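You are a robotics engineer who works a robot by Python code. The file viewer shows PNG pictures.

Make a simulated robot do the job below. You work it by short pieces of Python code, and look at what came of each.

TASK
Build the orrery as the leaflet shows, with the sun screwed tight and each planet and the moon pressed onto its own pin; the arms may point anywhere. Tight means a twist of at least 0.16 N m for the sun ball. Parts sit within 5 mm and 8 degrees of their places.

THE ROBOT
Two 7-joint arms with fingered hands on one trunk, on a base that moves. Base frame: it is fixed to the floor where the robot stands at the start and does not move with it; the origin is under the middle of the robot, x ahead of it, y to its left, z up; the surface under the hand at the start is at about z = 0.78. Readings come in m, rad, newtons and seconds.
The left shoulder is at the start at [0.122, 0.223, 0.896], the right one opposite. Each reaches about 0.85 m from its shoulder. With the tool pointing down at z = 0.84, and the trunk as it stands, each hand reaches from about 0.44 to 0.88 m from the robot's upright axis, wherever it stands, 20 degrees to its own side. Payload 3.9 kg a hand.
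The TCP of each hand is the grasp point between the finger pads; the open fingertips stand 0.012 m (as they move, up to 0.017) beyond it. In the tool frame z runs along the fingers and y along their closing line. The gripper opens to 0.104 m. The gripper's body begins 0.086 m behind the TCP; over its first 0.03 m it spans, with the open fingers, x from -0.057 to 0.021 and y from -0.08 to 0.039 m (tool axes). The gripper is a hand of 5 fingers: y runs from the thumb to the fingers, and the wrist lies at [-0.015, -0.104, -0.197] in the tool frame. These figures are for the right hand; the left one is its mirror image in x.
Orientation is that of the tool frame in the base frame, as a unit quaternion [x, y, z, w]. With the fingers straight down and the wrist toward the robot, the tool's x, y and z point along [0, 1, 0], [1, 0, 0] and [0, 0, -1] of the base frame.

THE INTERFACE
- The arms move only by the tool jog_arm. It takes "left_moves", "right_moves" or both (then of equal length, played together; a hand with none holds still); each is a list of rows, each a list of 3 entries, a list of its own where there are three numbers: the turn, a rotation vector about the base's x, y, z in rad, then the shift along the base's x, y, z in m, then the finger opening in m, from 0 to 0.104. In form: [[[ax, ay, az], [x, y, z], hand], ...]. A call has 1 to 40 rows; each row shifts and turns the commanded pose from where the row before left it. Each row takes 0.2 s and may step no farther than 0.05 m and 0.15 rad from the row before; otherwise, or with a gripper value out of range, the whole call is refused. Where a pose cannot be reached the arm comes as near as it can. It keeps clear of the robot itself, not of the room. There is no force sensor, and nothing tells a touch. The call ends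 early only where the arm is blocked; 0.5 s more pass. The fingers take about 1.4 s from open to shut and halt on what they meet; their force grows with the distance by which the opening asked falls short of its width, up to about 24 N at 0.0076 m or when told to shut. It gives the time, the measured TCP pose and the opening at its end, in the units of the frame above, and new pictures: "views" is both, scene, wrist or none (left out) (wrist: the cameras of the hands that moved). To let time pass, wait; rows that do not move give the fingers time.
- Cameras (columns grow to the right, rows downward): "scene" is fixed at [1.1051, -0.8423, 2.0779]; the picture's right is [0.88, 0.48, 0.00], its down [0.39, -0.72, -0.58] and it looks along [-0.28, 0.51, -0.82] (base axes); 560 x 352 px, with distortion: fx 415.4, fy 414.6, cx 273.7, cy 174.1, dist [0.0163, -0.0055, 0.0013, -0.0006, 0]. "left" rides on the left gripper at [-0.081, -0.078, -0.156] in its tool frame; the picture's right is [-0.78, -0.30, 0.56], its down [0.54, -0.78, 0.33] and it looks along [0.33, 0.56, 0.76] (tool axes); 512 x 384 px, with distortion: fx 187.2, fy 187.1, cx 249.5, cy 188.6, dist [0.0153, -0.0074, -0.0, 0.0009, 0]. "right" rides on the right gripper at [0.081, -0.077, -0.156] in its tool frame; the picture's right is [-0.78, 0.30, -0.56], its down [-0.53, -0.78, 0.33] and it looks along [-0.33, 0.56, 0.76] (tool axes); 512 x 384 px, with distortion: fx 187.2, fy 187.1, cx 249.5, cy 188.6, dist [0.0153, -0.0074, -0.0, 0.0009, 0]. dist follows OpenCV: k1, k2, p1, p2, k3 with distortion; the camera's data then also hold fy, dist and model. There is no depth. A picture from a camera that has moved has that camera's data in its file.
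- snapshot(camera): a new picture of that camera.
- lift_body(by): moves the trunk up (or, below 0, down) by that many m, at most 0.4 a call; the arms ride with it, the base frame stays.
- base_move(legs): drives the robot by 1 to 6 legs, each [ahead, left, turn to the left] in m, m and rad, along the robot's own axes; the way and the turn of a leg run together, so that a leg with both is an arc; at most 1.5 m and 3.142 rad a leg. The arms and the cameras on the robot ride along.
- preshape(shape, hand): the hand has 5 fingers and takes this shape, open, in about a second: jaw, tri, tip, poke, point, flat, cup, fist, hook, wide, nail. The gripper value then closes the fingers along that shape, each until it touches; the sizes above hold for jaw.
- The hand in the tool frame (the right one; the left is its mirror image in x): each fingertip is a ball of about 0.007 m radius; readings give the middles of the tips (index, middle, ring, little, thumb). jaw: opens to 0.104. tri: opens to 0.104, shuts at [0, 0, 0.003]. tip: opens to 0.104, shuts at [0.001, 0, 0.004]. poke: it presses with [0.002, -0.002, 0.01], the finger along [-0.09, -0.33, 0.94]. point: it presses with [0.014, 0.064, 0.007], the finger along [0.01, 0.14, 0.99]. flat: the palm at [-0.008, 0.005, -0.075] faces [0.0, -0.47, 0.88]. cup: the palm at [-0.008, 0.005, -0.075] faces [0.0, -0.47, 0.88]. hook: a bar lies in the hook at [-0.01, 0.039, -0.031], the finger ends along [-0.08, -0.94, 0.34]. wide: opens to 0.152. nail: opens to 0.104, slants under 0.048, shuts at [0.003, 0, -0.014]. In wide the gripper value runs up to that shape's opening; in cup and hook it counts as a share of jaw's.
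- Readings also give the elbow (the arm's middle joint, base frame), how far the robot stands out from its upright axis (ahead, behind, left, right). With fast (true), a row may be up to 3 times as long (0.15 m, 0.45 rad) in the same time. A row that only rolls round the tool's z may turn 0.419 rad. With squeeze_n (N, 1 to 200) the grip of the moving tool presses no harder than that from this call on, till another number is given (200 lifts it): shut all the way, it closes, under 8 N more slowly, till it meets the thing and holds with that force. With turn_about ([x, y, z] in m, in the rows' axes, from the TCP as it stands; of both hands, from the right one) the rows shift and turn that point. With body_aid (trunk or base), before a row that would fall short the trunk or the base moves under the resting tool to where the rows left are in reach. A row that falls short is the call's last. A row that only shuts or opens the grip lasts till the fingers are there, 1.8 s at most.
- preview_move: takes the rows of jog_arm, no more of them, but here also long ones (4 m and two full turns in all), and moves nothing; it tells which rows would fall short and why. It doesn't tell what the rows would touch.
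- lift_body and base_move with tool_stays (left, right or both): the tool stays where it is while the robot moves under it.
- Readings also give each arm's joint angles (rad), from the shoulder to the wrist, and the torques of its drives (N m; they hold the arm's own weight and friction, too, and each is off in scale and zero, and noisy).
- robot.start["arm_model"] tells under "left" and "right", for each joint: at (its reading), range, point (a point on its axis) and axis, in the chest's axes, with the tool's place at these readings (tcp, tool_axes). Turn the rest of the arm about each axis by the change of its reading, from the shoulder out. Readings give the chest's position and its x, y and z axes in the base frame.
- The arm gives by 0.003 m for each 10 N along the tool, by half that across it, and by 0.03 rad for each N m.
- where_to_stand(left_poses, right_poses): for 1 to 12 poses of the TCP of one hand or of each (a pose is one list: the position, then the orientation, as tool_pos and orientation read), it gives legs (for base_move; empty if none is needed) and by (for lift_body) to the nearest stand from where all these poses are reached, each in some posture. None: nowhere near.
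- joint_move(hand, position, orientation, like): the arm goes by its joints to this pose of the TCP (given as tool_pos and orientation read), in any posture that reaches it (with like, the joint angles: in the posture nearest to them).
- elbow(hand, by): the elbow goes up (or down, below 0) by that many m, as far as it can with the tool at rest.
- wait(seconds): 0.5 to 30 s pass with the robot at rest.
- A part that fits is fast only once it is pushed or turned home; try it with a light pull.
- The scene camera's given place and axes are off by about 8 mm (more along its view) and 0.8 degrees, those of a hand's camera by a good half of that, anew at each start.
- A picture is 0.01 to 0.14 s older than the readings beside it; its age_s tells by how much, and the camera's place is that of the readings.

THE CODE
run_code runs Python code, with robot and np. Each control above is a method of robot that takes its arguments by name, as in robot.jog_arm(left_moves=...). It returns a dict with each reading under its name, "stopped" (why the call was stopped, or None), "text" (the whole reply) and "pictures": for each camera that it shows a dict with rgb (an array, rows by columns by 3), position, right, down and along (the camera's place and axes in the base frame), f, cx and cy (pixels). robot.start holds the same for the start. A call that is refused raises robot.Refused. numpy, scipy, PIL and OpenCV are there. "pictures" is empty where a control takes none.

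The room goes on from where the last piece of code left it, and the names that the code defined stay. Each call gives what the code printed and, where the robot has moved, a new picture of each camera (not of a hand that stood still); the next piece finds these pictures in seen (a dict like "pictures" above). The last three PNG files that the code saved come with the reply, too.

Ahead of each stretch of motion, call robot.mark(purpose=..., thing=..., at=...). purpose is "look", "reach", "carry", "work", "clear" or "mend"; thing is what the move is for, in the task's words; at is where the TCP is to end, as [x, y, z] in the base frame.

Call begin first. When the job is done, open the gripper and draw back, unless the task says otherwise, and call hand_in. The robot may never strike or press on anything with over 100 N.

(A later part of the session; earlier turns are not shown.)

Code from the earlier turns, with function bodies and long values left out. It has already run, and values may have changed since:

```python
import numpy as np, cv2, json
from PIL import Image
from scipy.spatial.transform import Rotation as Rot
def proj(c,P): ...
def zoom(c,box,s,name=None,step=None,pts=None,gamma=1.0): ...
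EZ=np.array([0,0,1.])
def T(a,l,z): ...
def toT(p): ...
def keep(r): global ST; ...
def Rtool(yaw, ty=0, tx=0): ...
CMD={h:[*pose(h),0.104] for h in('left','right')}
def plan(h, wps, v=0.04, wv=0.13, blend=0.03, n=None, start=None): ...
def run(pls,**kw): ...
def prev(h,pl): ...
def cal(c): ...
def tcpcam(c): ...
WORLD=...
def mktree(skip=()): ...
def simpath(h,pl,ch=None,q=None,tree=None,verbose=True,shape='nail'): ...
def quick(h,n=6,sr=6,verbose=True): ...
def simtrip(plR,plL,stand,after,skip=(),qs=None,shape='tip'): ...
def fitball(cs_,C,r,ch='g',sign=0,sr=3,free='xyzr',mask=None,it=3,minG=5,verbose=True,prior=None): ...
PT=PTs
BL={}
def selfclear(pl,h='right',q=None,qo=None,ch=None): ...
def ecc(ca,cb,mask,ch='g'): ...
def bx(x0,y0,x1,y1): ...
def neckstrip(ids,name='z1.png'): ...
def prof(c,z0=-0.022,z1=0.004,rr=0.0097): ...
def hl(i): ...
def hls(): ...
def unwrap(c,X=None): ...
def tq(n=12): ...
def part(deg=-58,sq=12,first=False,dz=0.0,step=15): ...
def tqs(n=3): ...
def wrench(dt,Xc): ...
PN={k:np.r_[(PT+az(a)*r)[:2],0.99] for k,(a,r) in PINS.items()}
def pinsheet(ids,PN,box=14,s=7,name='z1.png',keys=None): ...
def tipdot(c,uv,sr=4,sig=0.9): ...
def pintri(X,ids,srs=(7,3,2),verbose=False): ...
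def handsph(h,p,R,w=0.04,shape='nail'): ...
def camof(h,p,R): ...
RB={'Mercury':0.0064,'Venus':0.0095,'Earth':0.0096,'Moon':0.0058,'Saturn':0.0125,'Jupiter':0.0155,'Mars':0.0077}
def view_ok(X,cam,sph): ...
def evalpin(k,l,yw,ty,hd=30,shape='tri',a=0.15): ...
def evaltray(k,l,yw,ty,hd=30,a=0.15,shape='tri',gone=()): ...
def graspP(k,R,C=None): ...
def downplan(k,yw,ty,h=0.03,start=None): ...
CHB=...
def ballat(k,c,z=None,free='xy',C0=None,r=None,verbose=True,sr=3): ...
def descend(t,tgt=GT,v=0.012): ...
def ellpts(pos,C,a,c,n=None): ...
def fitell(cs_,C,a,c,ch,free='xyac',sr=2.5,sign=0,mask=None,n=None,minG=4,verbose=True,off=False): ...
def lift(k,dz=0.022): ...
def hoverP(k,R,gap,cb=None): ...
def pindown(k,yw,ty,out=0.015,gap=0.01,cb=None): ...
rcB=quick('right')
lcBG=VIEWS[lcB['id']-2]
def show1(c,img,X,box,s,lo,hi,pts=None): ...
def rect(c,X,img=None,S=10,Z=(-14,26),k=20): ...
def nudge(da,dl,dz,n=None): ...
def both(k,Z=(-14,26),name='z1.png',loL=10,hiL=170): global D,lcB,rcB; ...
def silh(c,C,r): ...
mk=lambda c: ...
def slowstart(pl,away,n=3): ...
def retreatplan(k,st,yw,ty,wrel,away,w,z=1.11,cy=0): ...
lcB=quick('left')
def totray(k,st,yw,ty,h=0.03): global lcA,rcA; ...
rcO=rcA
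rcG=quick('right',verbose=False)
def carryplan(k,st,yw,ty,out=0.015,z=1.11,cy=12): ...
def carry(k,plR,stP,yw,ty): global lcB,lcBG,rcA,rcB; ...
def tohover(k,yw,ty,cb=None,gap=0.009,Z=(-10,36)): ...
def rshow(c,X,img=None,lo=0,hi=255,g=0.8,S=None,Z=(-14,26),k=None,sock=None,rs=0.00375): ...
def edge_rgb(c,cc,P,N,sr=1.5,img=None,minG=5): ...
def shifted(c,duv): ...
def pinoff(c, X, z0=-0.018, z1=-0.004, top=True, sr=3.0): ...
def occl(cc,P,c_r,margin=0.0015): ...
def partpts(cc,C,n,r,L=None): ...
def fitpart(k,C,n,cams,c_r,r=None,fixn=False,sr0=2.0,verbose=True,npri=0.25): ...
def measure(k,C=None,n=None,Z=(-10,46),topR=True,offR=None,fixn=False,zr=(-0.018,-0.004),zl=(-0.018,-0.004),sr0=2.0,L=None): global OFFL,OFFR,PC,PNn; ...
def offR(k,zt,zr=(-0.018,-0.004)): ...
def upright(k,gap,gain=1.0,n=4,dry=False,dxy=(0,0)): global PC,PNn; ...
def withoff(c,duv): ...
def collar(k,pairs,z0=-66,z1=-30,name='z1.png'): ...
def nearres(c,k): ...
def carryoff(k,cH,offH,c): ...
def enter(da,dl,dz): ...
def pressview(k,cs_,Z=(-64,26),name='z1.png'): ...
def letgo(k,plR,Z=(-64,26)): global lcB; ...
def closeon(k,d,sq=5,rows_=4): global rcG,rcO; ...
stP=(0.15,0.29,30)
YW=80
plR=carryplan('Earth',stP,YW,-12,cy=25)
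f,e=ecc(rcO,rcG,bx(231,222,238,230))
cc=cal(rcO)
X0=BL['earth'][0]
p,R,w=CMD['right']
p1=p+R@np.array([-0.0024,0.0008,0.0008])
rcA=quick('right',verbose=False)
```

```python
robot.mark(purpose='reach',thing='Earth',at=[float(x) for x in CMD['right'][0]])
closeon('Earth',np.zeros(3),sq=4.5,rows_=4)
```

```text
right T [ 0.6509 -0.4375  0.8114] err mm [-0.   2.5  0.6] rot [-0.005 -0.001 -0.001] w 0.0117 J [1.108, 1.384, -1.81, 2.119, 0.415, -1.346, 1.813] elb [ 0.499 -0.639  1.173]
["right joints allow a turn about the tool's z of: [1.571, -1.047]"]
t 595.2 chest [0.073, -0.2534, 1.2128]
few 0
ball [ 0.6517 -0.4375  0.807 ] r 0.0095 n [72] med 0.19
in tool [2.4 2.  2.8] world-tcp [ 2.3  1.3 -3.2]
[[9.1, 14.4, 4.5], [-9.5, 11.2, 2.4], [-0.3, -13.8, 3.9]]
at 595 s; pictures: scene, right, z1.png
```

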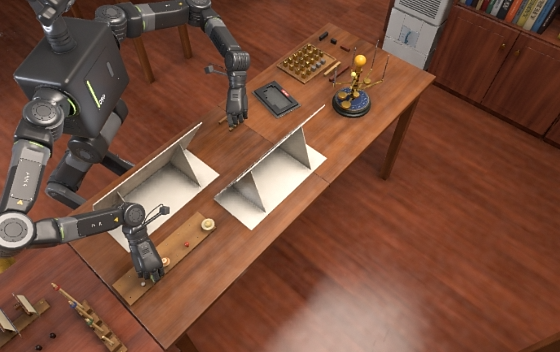

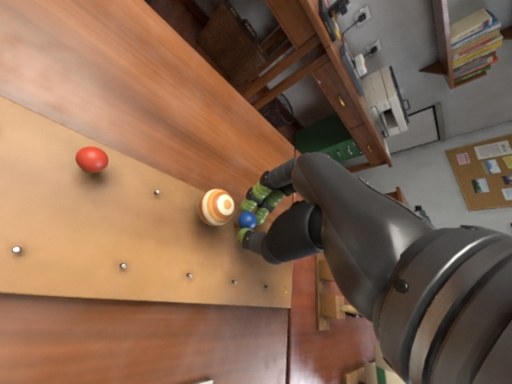

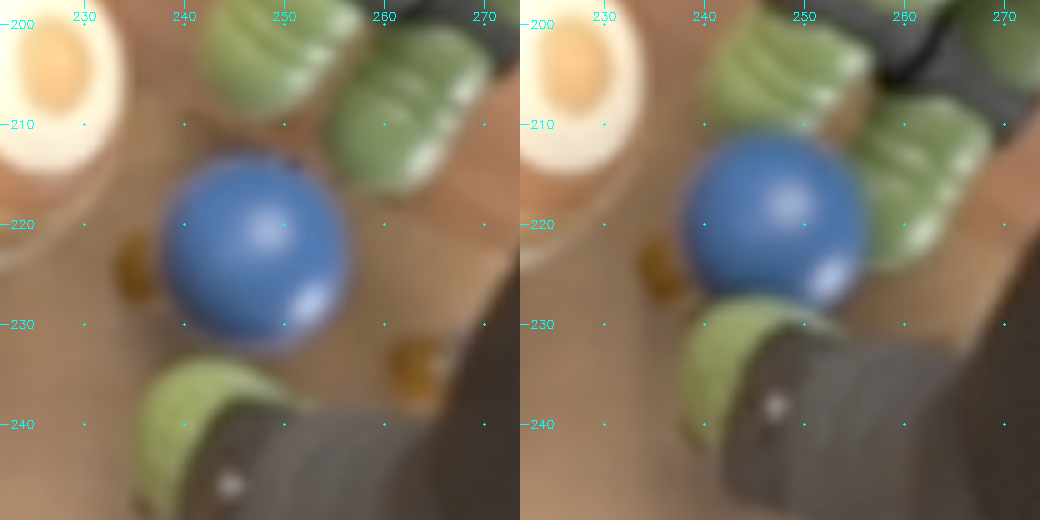

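```python
plR=carryplan('Earth',stP,YW,-12,cy=25); carry('Earth',plR,stP,YW,-12)
```

```text
right T [0.5905 0.0297 1.1115] err mm [1.3 0.5 1.5] rot [-0.002 -0.003 -0.003] w 0.01 J [1.669, 0.468, -1.374, 1.745, 1.246, -1.269, 0.379] elb [ 0.603 -0.361  1.243]
["right joints allow a turn about the tool's z of: [2.967, -2.094]"]
t 601.2 chest [0.075, -0.2514, 1.2126]
tips [[10.1, 14.5, 3.6], [-9.1, 9.3, 3.9], [-0.1, -13.6, 3.5]]
leg [ 0.253  0.439 -0.006] now [0.1459 0.3    0.    ] hd 30.7 None
left [0.4534 0.6421 0.9116] err [4.2 0.  1.6] [-0.006  0.001 -0.   ] 0.03
right [0.5877 0.5474 1.1104] err [ 5.9 -1.1  0.4] [-0.004 -0.002 -0.007] 0.0115
t 604.1 chest [0.1907, 0.2551, 1.213]
loc 73 med 0.12 [ 0.1 -0.3 -1.1 -3.3 -1.8 -4.5]
loc 87 med 0.06 [ 0.8 -2.8  2.   1.  -0.1  0.3]
tips [[8.7, 14.9, 3.9], [-8.8, 10.3, 3.2], [-0.1, -13.6, 3.5]]
at 604 s; pictures: scene, right, left, z1.png, z2.png
```

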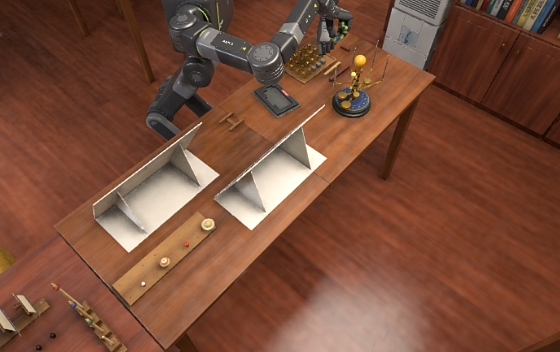

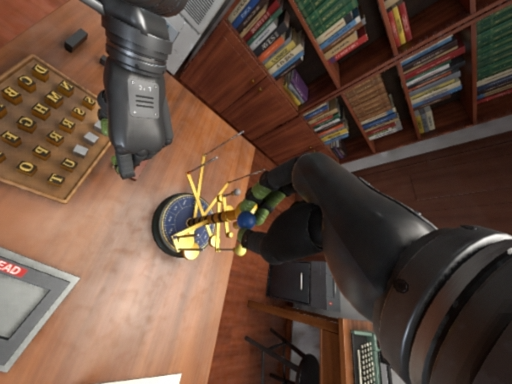

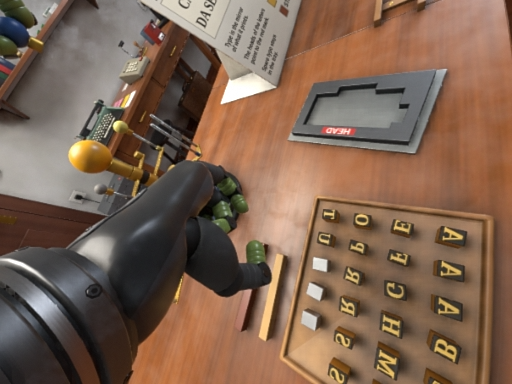

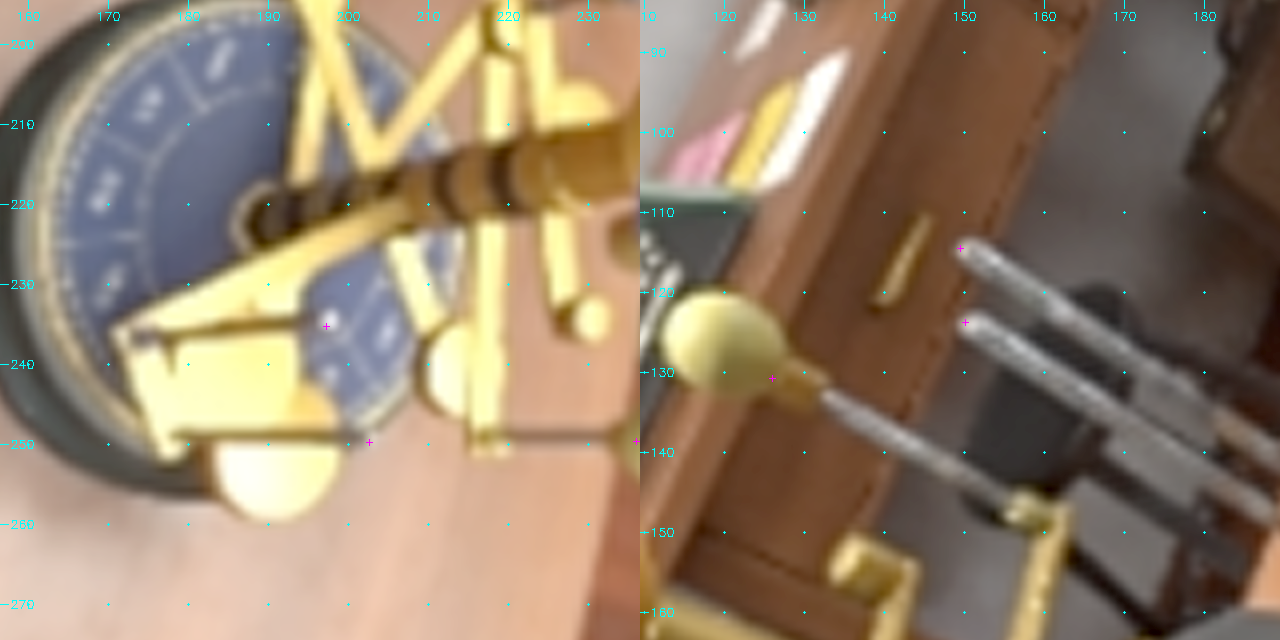

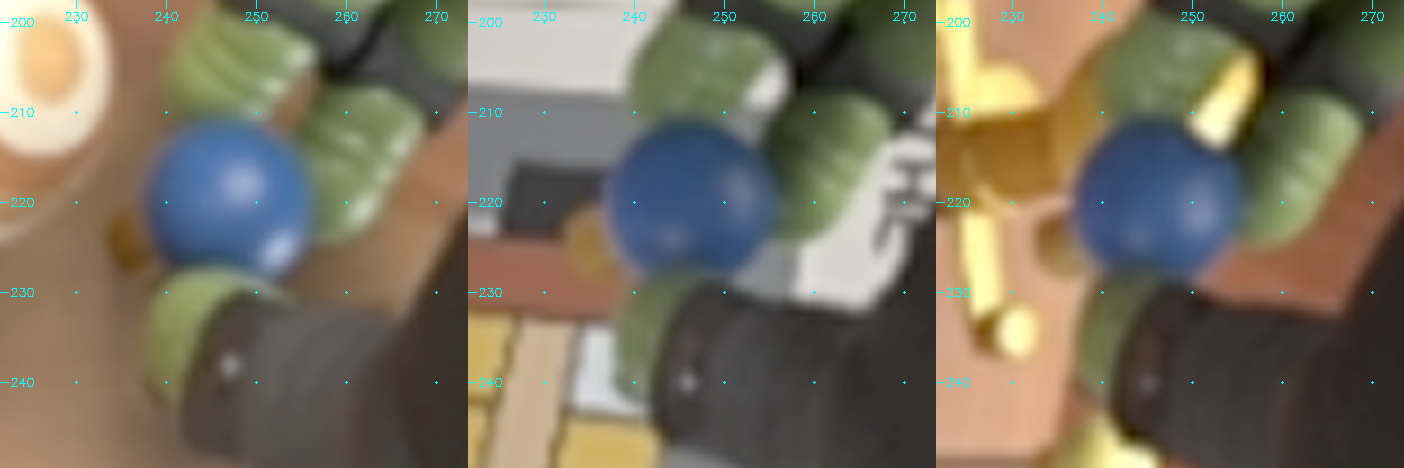

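```python
p,R=tcpcam(rcB); C0=p+R@np.array([0.0022,0.0022,0.004]); n0=-EZ*0.985-R[:,1]*0.16
Cr,_=fitball([rcB],C0,0.0095,ch=CHB['Earth'],free='xy'); Cl,_=fitball([lcB],Cr,0.0095,ch=CHB['Earth'],free='yz',sr=4)
cams=[(lcB,shifted(lcB,proj(cal(lcB),Cl)-proj(cal(lcB),Cr))),(rcB,cal(rcB))]
PC,PNn,D=fitpart('Earth',Cr,n0,cams,rcB); print(np.round(1000*(PC-p)@R,1),'tilt',np.round(np.degrees(toT(PNn)[:2]),1),'tool',np.round(PNn@R,3))
ims=[]
for (c,cc),e in zip(cams,D):
    pts=np.vstack([P[q[2]] for (P,N),q in zip(partpts(cc,PC,PNn,RB['Earth']),e)]); u=np.round(proj(cc,PC+PNn*0.005)); b=36 if c is lcB else 20
    ims.append(zoom(c,(u[0]-b,u[1]-b,u[0]+b,u[1]+b),720/(2*b),None,None,pts=proj(cc,pts),gamma=0.7))
Image.fromarray(np.hstack(ims)).save('z1.png')
```

```text
ball [0.5833 0.5484 1.1063] r 0.0095 n [72] med 0.29
ball [0.5836 0.5469 1.104 ] r 0.0095 n [42] med 0.29
n pts [[33, 15, 7, 7], [32, 17, 1, 4]] med 0.20
[3.  2.1 4.3] tilt [  3.3 -11.7] tool [ 0.121 -0.185  0.975]
at 604 s; pictures: z1.png
```

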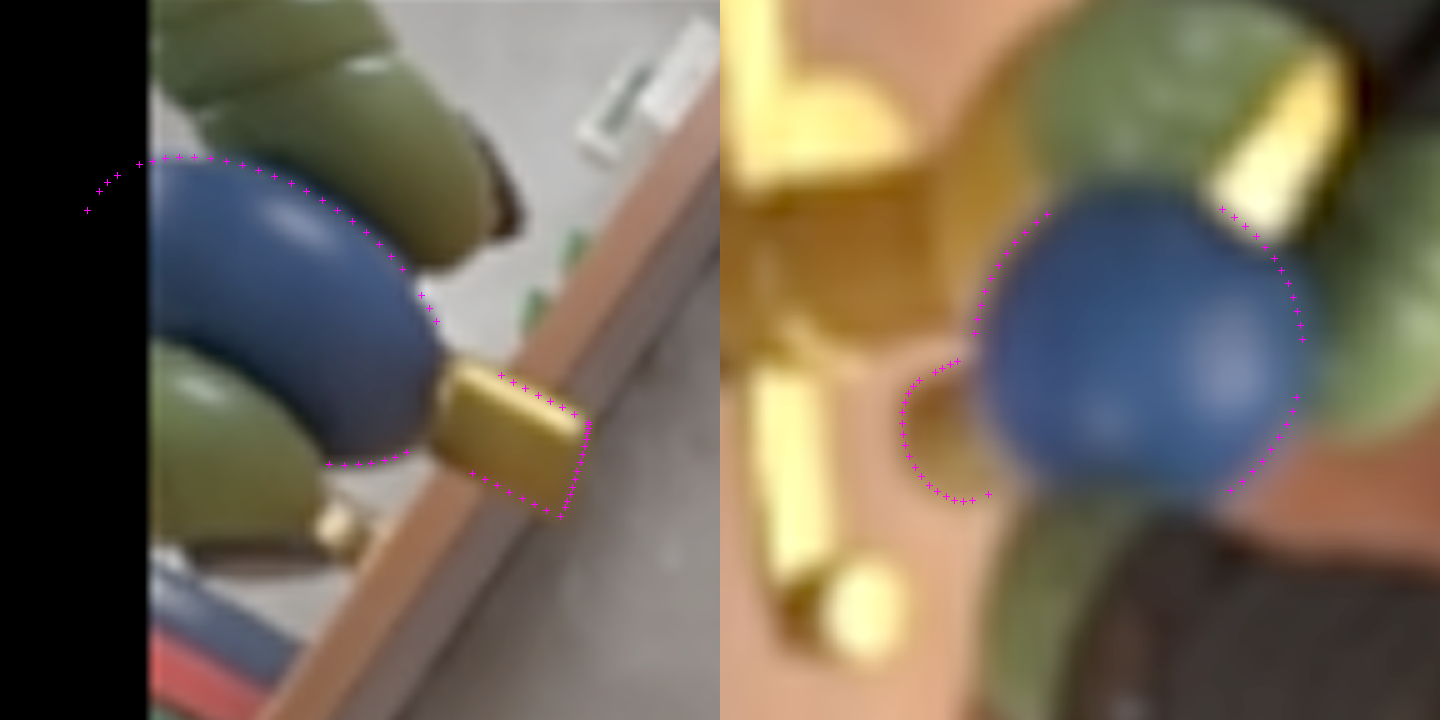

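```python
def rightR(nt,R0):
    n=R0@nt; rv=np.cross(n,-EZ); return Rot.from_rotvec(rv/np.linalg.norm(rv)*np.arcsin(np.linalg.norm(rv))).as_matrix()@R0
def tohover2(k,R1,cb,gap=0.009,dry=False,Z=(-10,46),out=0.01):
    global PC,PNn
    d=PN[k]-PT; d[2]=0; d/=np.linalg.norm(d); h=PN[k]+[0,0,gap+0.0072+RB[k]]-R1@cb
    pl=plan('right',[(h+d*out+[0,0,0.035],R1,None),(h,None,None)],v=0.025)
    if dry:
        simpath('right',pl+[(h-[0,0,gap+0.012],R1,2*RB[k]+0.008)],tree=mktree(('pin'+k,)),shape='tri'); selfclear(pl+[(h-[0,0,gap+0.012],R1,0.02)]); return
    r=run({'right':pl}); assert not r['stopped']; print('tq',ST['right_joint torques'])
    both(k,Z=Z,name='z2.png'); p,R=tcpcam(rcB); PC=p+R@cb; PNn=-EZ
cb=(PC-p)@R; nt=PNn@R; R1=rightR(nt,Rtool(YW,-12))
tohover2('Earth',R1,cb,dry=True)
```

```text
sim right 7 err 0.0002 lim 0.64(j4) tips:11 curl:39 thenar:68 body:66 [ 1.36  0.64 -1.42  1.84  0.95 -0.89  0.45] [0.593 0.103 1.154]
self (0.111, 'tips', 'body', array([0.6 , 0.54, 0.99]))
at 604 s; pictures: none, as the robot has not moved
```

```python
tohover2('Earth',R1,cb); X=PN['Earth']
print(tipdot(rcB,proj(cal(rcB),X),2.5),proj(cal(rcB),X),proj(cal(rcB),X+[0,0,0.001]))
measure('Earth',C=PC,n=PNn,offR=offR('Earth',0.0))
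```

```text
right T [0.6039 0.5399 1.0136] err mm [ 1.3 -0.  -0.1] rot [ 0.005  0.004 -0.004] w 0.0106 J [1.4, 0.628, -1.375, 1.855, 1.009, -0.953, 0.44] elb [0.597 0.103 1.157]
["right joints allow a turn about the tool's z of: [2.618, -3.142]"]
t 605.7 chest [0.1908, 0.2515, 1.2052]
tq [19.42, 1.37, 9.93, 1.46, -0.26, 0.66, 0.05]
tips [[8.7, 14.9, 3.9], [-8.8, 10.3, 3.2], [-0.7, -14.0, 2.3]] ball-pin [ 1.  -3.9 26.9] cmd [ 2.4 -2.8 26.4]
az 158.1 el 17.1 d 0.290 e [-0.37 -0.93  0.  ]
az 216.9 el 46.9 d 0.218 e [ 0.6 -0.8  0. ]
Traceback (most recent call last):
  File "code310", line 2, in <module>
    print(tipdot(rcB,proj(cal(rcB),X),2.5),proj(cal(rcB),X),proj(cal(rcB),X+[0,0,0.001]))
          ~~~~~~^^^^^^^^^^^^^^^^^^^^^^^^^^
  File "code246", line 4, in tipdot
    x0,y0=int(round(uv[0])),int(round(uv[1])); k=sr+4; P=b[y0-k:y0+k+1,x0-k:x0+k+1].astype(float)
                                                         ~^^^^^^^^^^^^^^^^^^^^^^^^^
TypeError: slice indices must be integers or None or have an __index__ method
at 606 s; pictures: scene, right, z2.png
```

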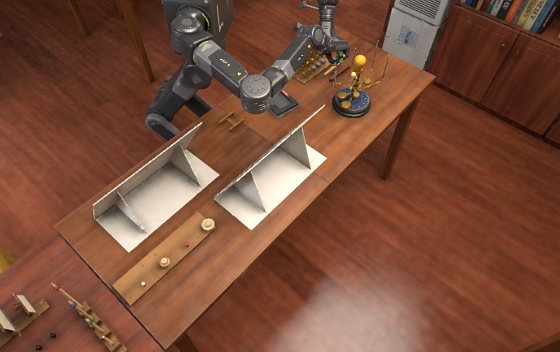

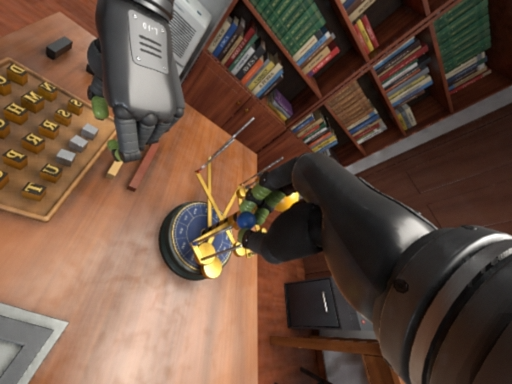

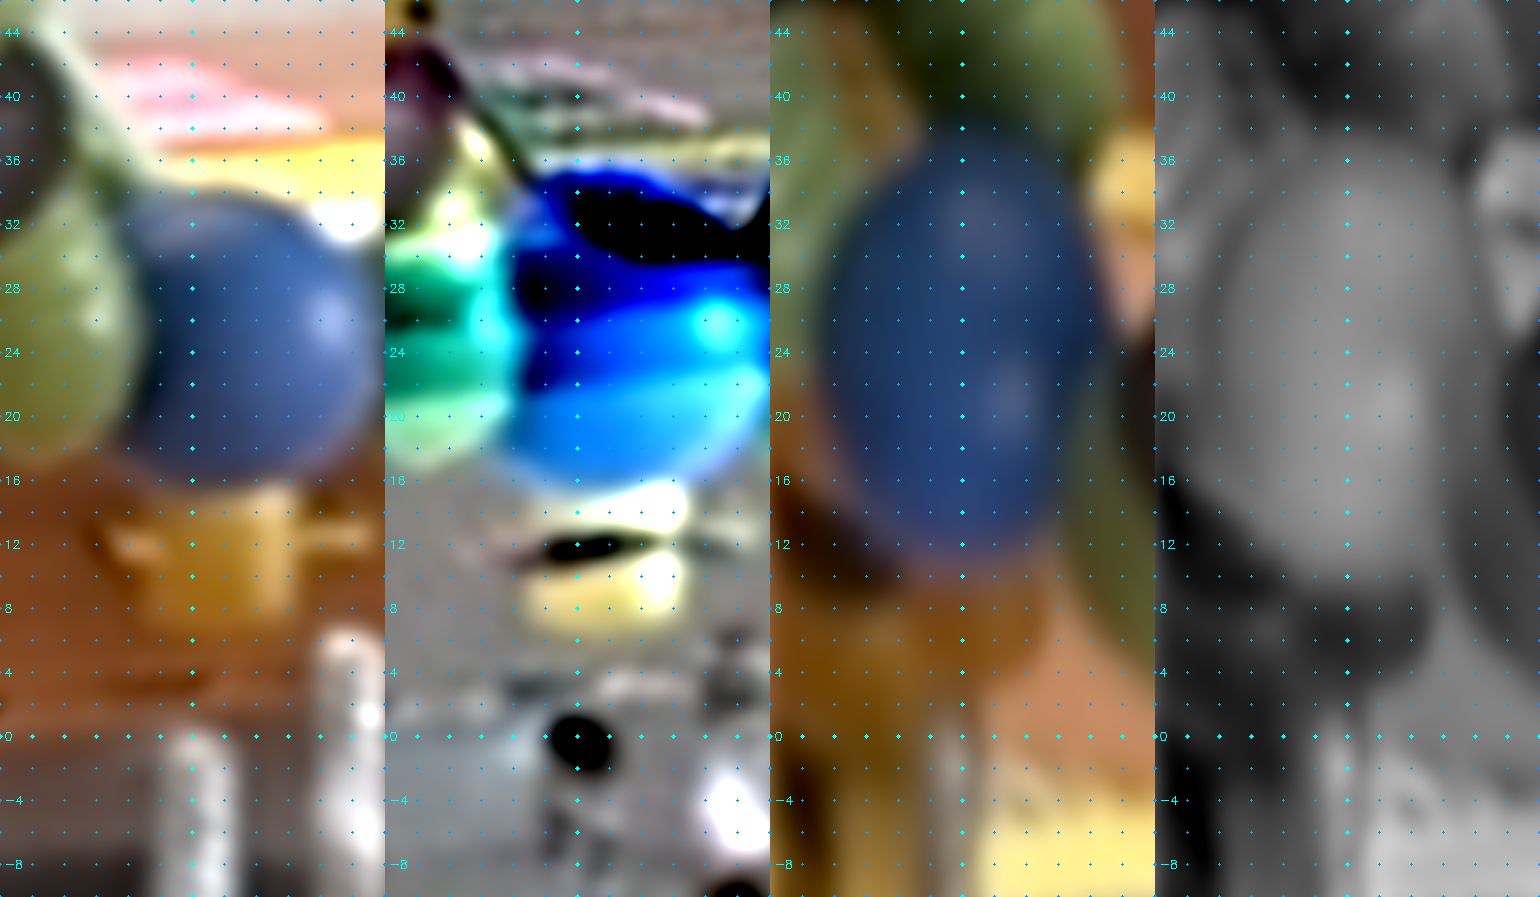

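```python
print(tipdot(rcB,proj(cal(rcB),X),2),proj(cal(rcB),X),proj(cal(rcB),X+[0,0,0.001]))
RS=0.0042
measure('Earth',C=PC,n=PNn,offR=offR('Earth',-1.0,(-0.03,-0.008)),Z=(-34,42)); rcH=rcB; OFFR_H=OFFR.copy()
```

```text
(array([229.85, 226.75]), np.float64(20.552688958995816)) [231.1399 226.804 ] [231.695 226.544]
n pts [[37, 17, 7, 3], [21, 14, 1, 1]] med 0.20
off L [-0.02 -0.15] R [-0.94 -0.57] | ball-pin [ 0.  -2.4 24.2] socket-pin [ 1.1 -1.5  7.6] tilt [3.6 3.1] in tool [1.5 0.8 6.2]
at 606 s; pictures: z1.png
```

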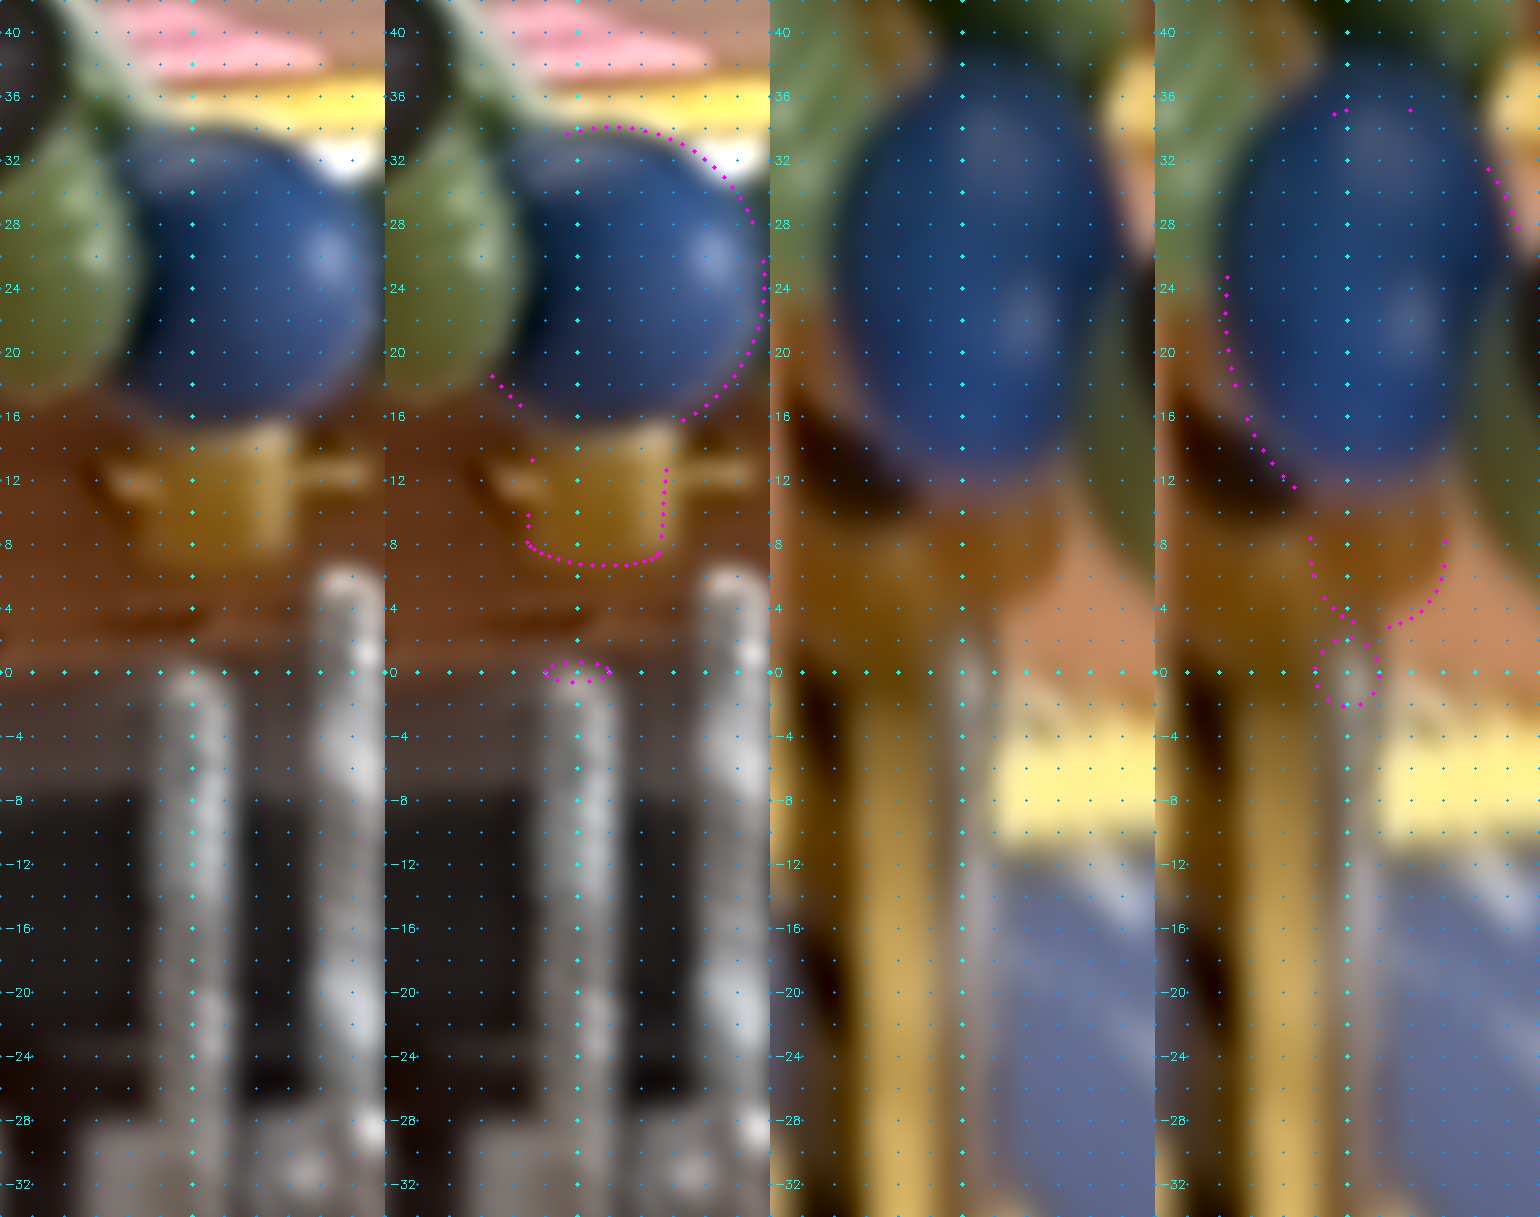

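```python
PNn=T(0.035,0.025,-0.999); PC=X+T(0.0009,-0.00175,0.0077)-PNn*0.0167
upright('Earth',0.0026,1.0,n=3); both('Earth',Z=(-30,36),name='z2.png')
measure('Earth',C=PC,n=PNn,offR=carryoff('Earth',rcH,OFFR_H,rcB),Z=(-30,36))
```

```text
move [-0.3  2.2 -5.1] turn [-1.4  2.   0. ]
right T [0.6039 0.5415 1.0105] err mm [ 1.4 -0.7  1.9] rot [ 0.003 -0.005 -0.   ] w 0.0106 J [1.422, 0.614, -1.4, 1.82, 1.059, -0.953, 0.424] elb [0.599 0.107 1.162]
["right joints allow a turn about the tool's z of: [2.618, -2.967]"]
t 606.6 chest [0.1925, 0.2523, 1.2036]
tq [20.01, 0.97, 10.2, 1.16, -0.23, 0.54, 0.02]
tips [[8.7, 14.9, 3.9], [-8.8, 10.3, 3.2], [-0.7, -14.0, 2.3]] ball-pin [ 1.5 -2.  22.4] cmd [ 2.2 -0.6 21.4]
az 158.0 el 17.1 d 0.290 e [-0.37 -0.93  0.  ]
az 216.2 el 48.3 d 0.214 e [ 0.59 -0.81  0.  ]
   Saturn [-3.1 -6.3] at 0.24   Jupiter [0.2 0.2] at 0.22   Mars [ 0.4 -5.6] at 0.14   Moon [-1.9 -3.5] at 0.02   Venus [0. 0.] at 0.08   Mercury [-2.5  0.1] at 0.11   sun [-8.8 -1.3] at 0.09 -> [-2.04 -0.87]
   along z-equivalent -3.5 mm; lateral by landmarks [-0.58 -1.27] by shaft [-0.46 -1.02]
n pts [[22, 11, 7, 7], [14, 7, 5, 3]] med 0.29
off L [-0.09 -0.  ] R [-2.38 -0.15] | ball-pin [ 1.5 -1.2 19. ] socket-pin [-0.4 -0.5  2.4] tilt [-6.4  2.5] in tool [0.5 0.2 6.9]
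at 607 s; pictures: scene, right, z2.png, z1.png
```

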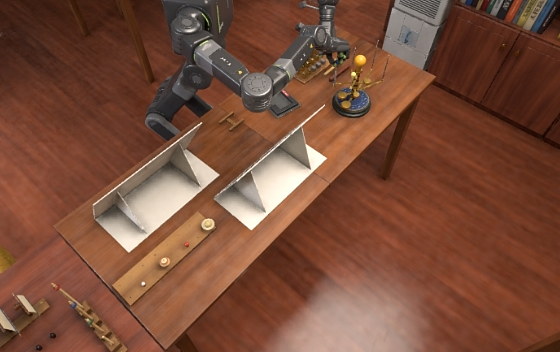

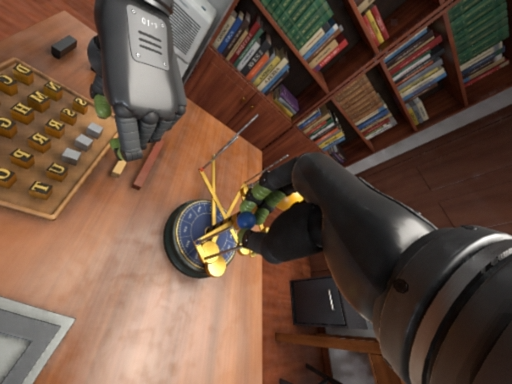

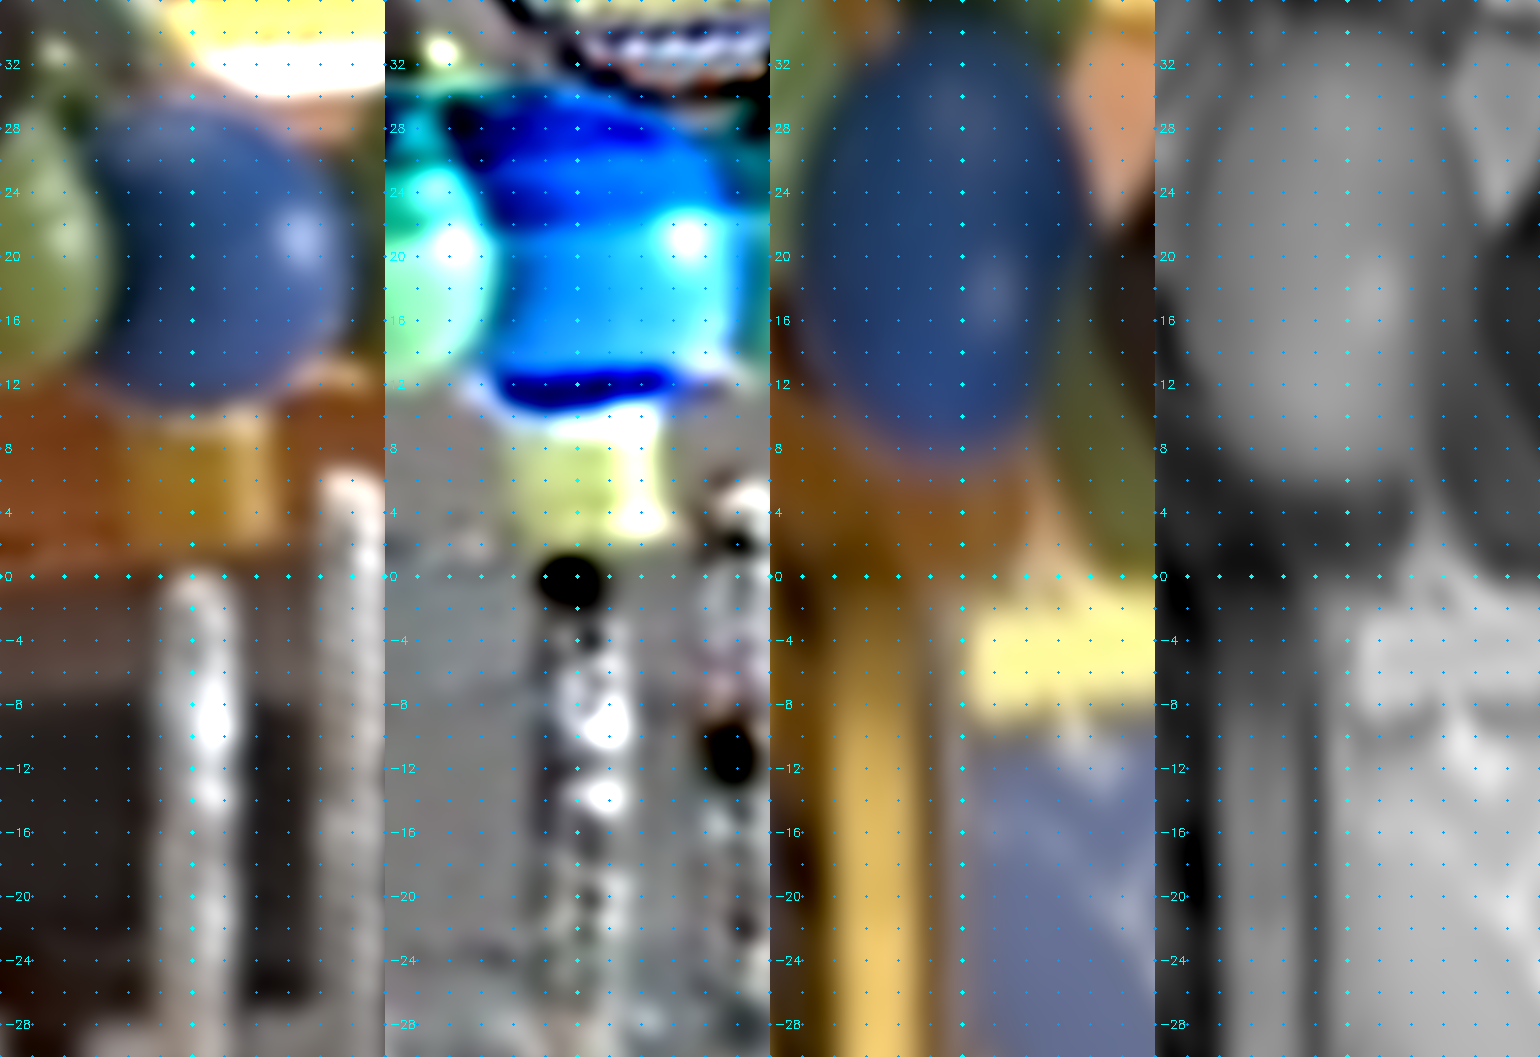

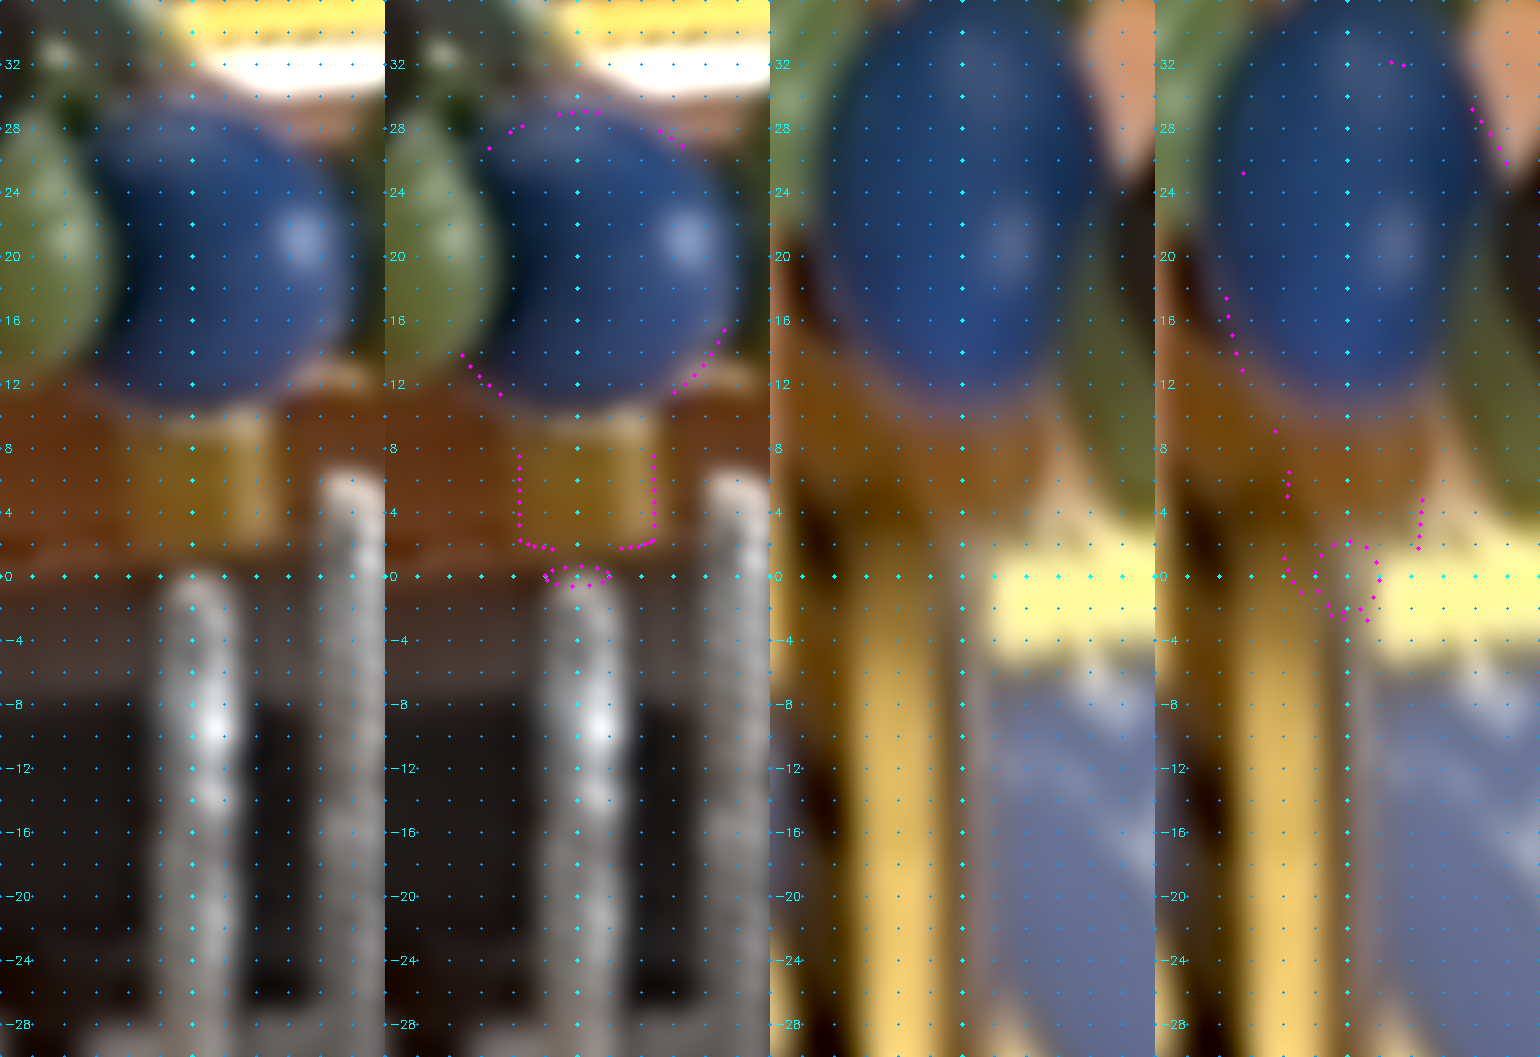

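```python
enter(-1.1,0.45,4.8); both('Earth',Z=(-20,36))
```

```text
right T [0.6036 0.5436 1.004 ] err mm [2.2 0.9 0.2] rot [ 0.003 -0.005 -0.001] w 0.0106 J [1.41, 0.613, -1.403, 1.822, 1.044, -0.946, 0.431] elb [0.597 0.107 1.158]
["right joints allow a turn about the tool's z of: [2.618, -2.967]"]
t 607.6 chest [0.1925, 0.2522, 1.2036]
tq [19.89, 1.09, 9.45, 0.94, -0.19, 0.63, 0.02]
tips [[8.7, 14.9, 3.9], [-8.8, 10.3, 3.2], [-0.7, -14.0, 2.3]] ball-pin [ 0.3 -1.4 16.6] cmd [ 1.1 -0.1 16.6]
az 158.1 el 17.1 d 0.290 e [-0.37 -0.93  0.  ]
az 215.8 el 47.2 d 0.210 e [ 0.58 -0.81  0.  ]
at 608 s; pictures: scene, right, z1.png
```

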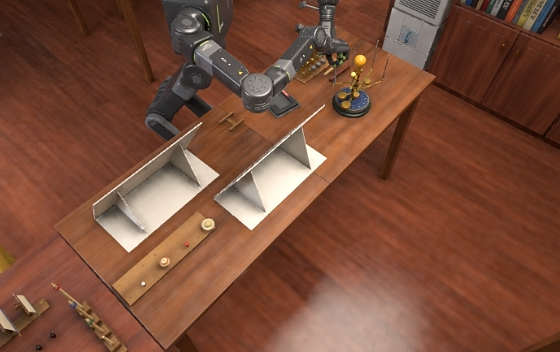

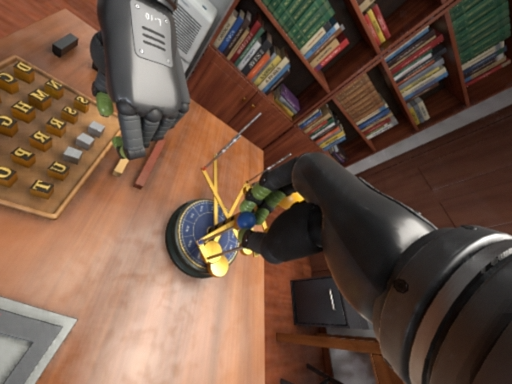

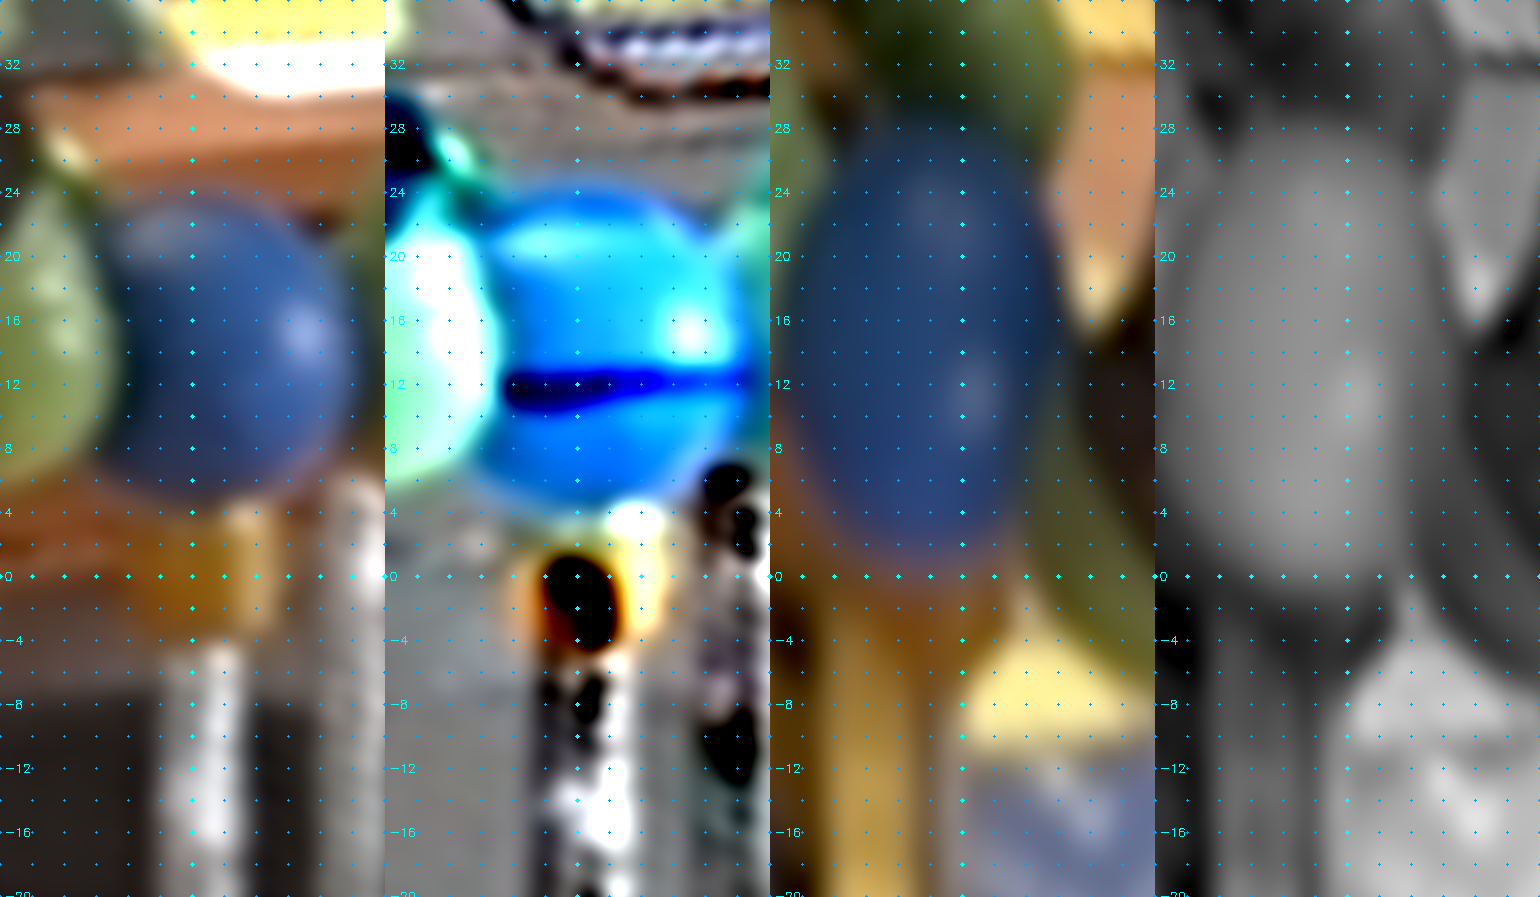

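```python
robot.mark(purpose='work',thing='Earth',at=[float(x) for x in CMD['right'][0]-[0,0,0.012]])
PV=[lcBG,lcB]
nudge(0,0,-10.0,n=5); both('Earth',Z=(-20,36),name='z2.png'); PV.append(lcB); pressview('Earth',PV,Z=(-90,26))
```

```text
right T [0.6037 0.5429 0.9947] err mm [2.3 0.3 0.9] rot [ 0.004 -0.003 -0.003] w 0.009 J [1.391, 0.611, -1.41, 1.819, 1.025, -0.934, 0.433] elb [0.599 0.11  1.152]
["right joints allow a turn about the tool's z of: [2.618, -2.967]"]
t 609.2 chest [0.1924, 0.2522, 1.2036]
tq [20.33, 0.77, 10.03, 1.52, -0.2, 0.53, 0.06]
tips [[8.7, 14.2, 3.6], [-8.7, 9.8, 4.0], [-0.3, -13.5, 2.7]] ball-pin [ 0.6 -1.2  6.4] cmd [ 1.1 -0.1  6.6]
az 158.0 el 17.0 d 0.290 e [-0.37 -0.93  0.  ]
az 215.8 el 45.3 d 0.202 e [ 0.58 -0.81  0.  ]
at 609 s; pictures: scene, right, z2.png, z1.png
```

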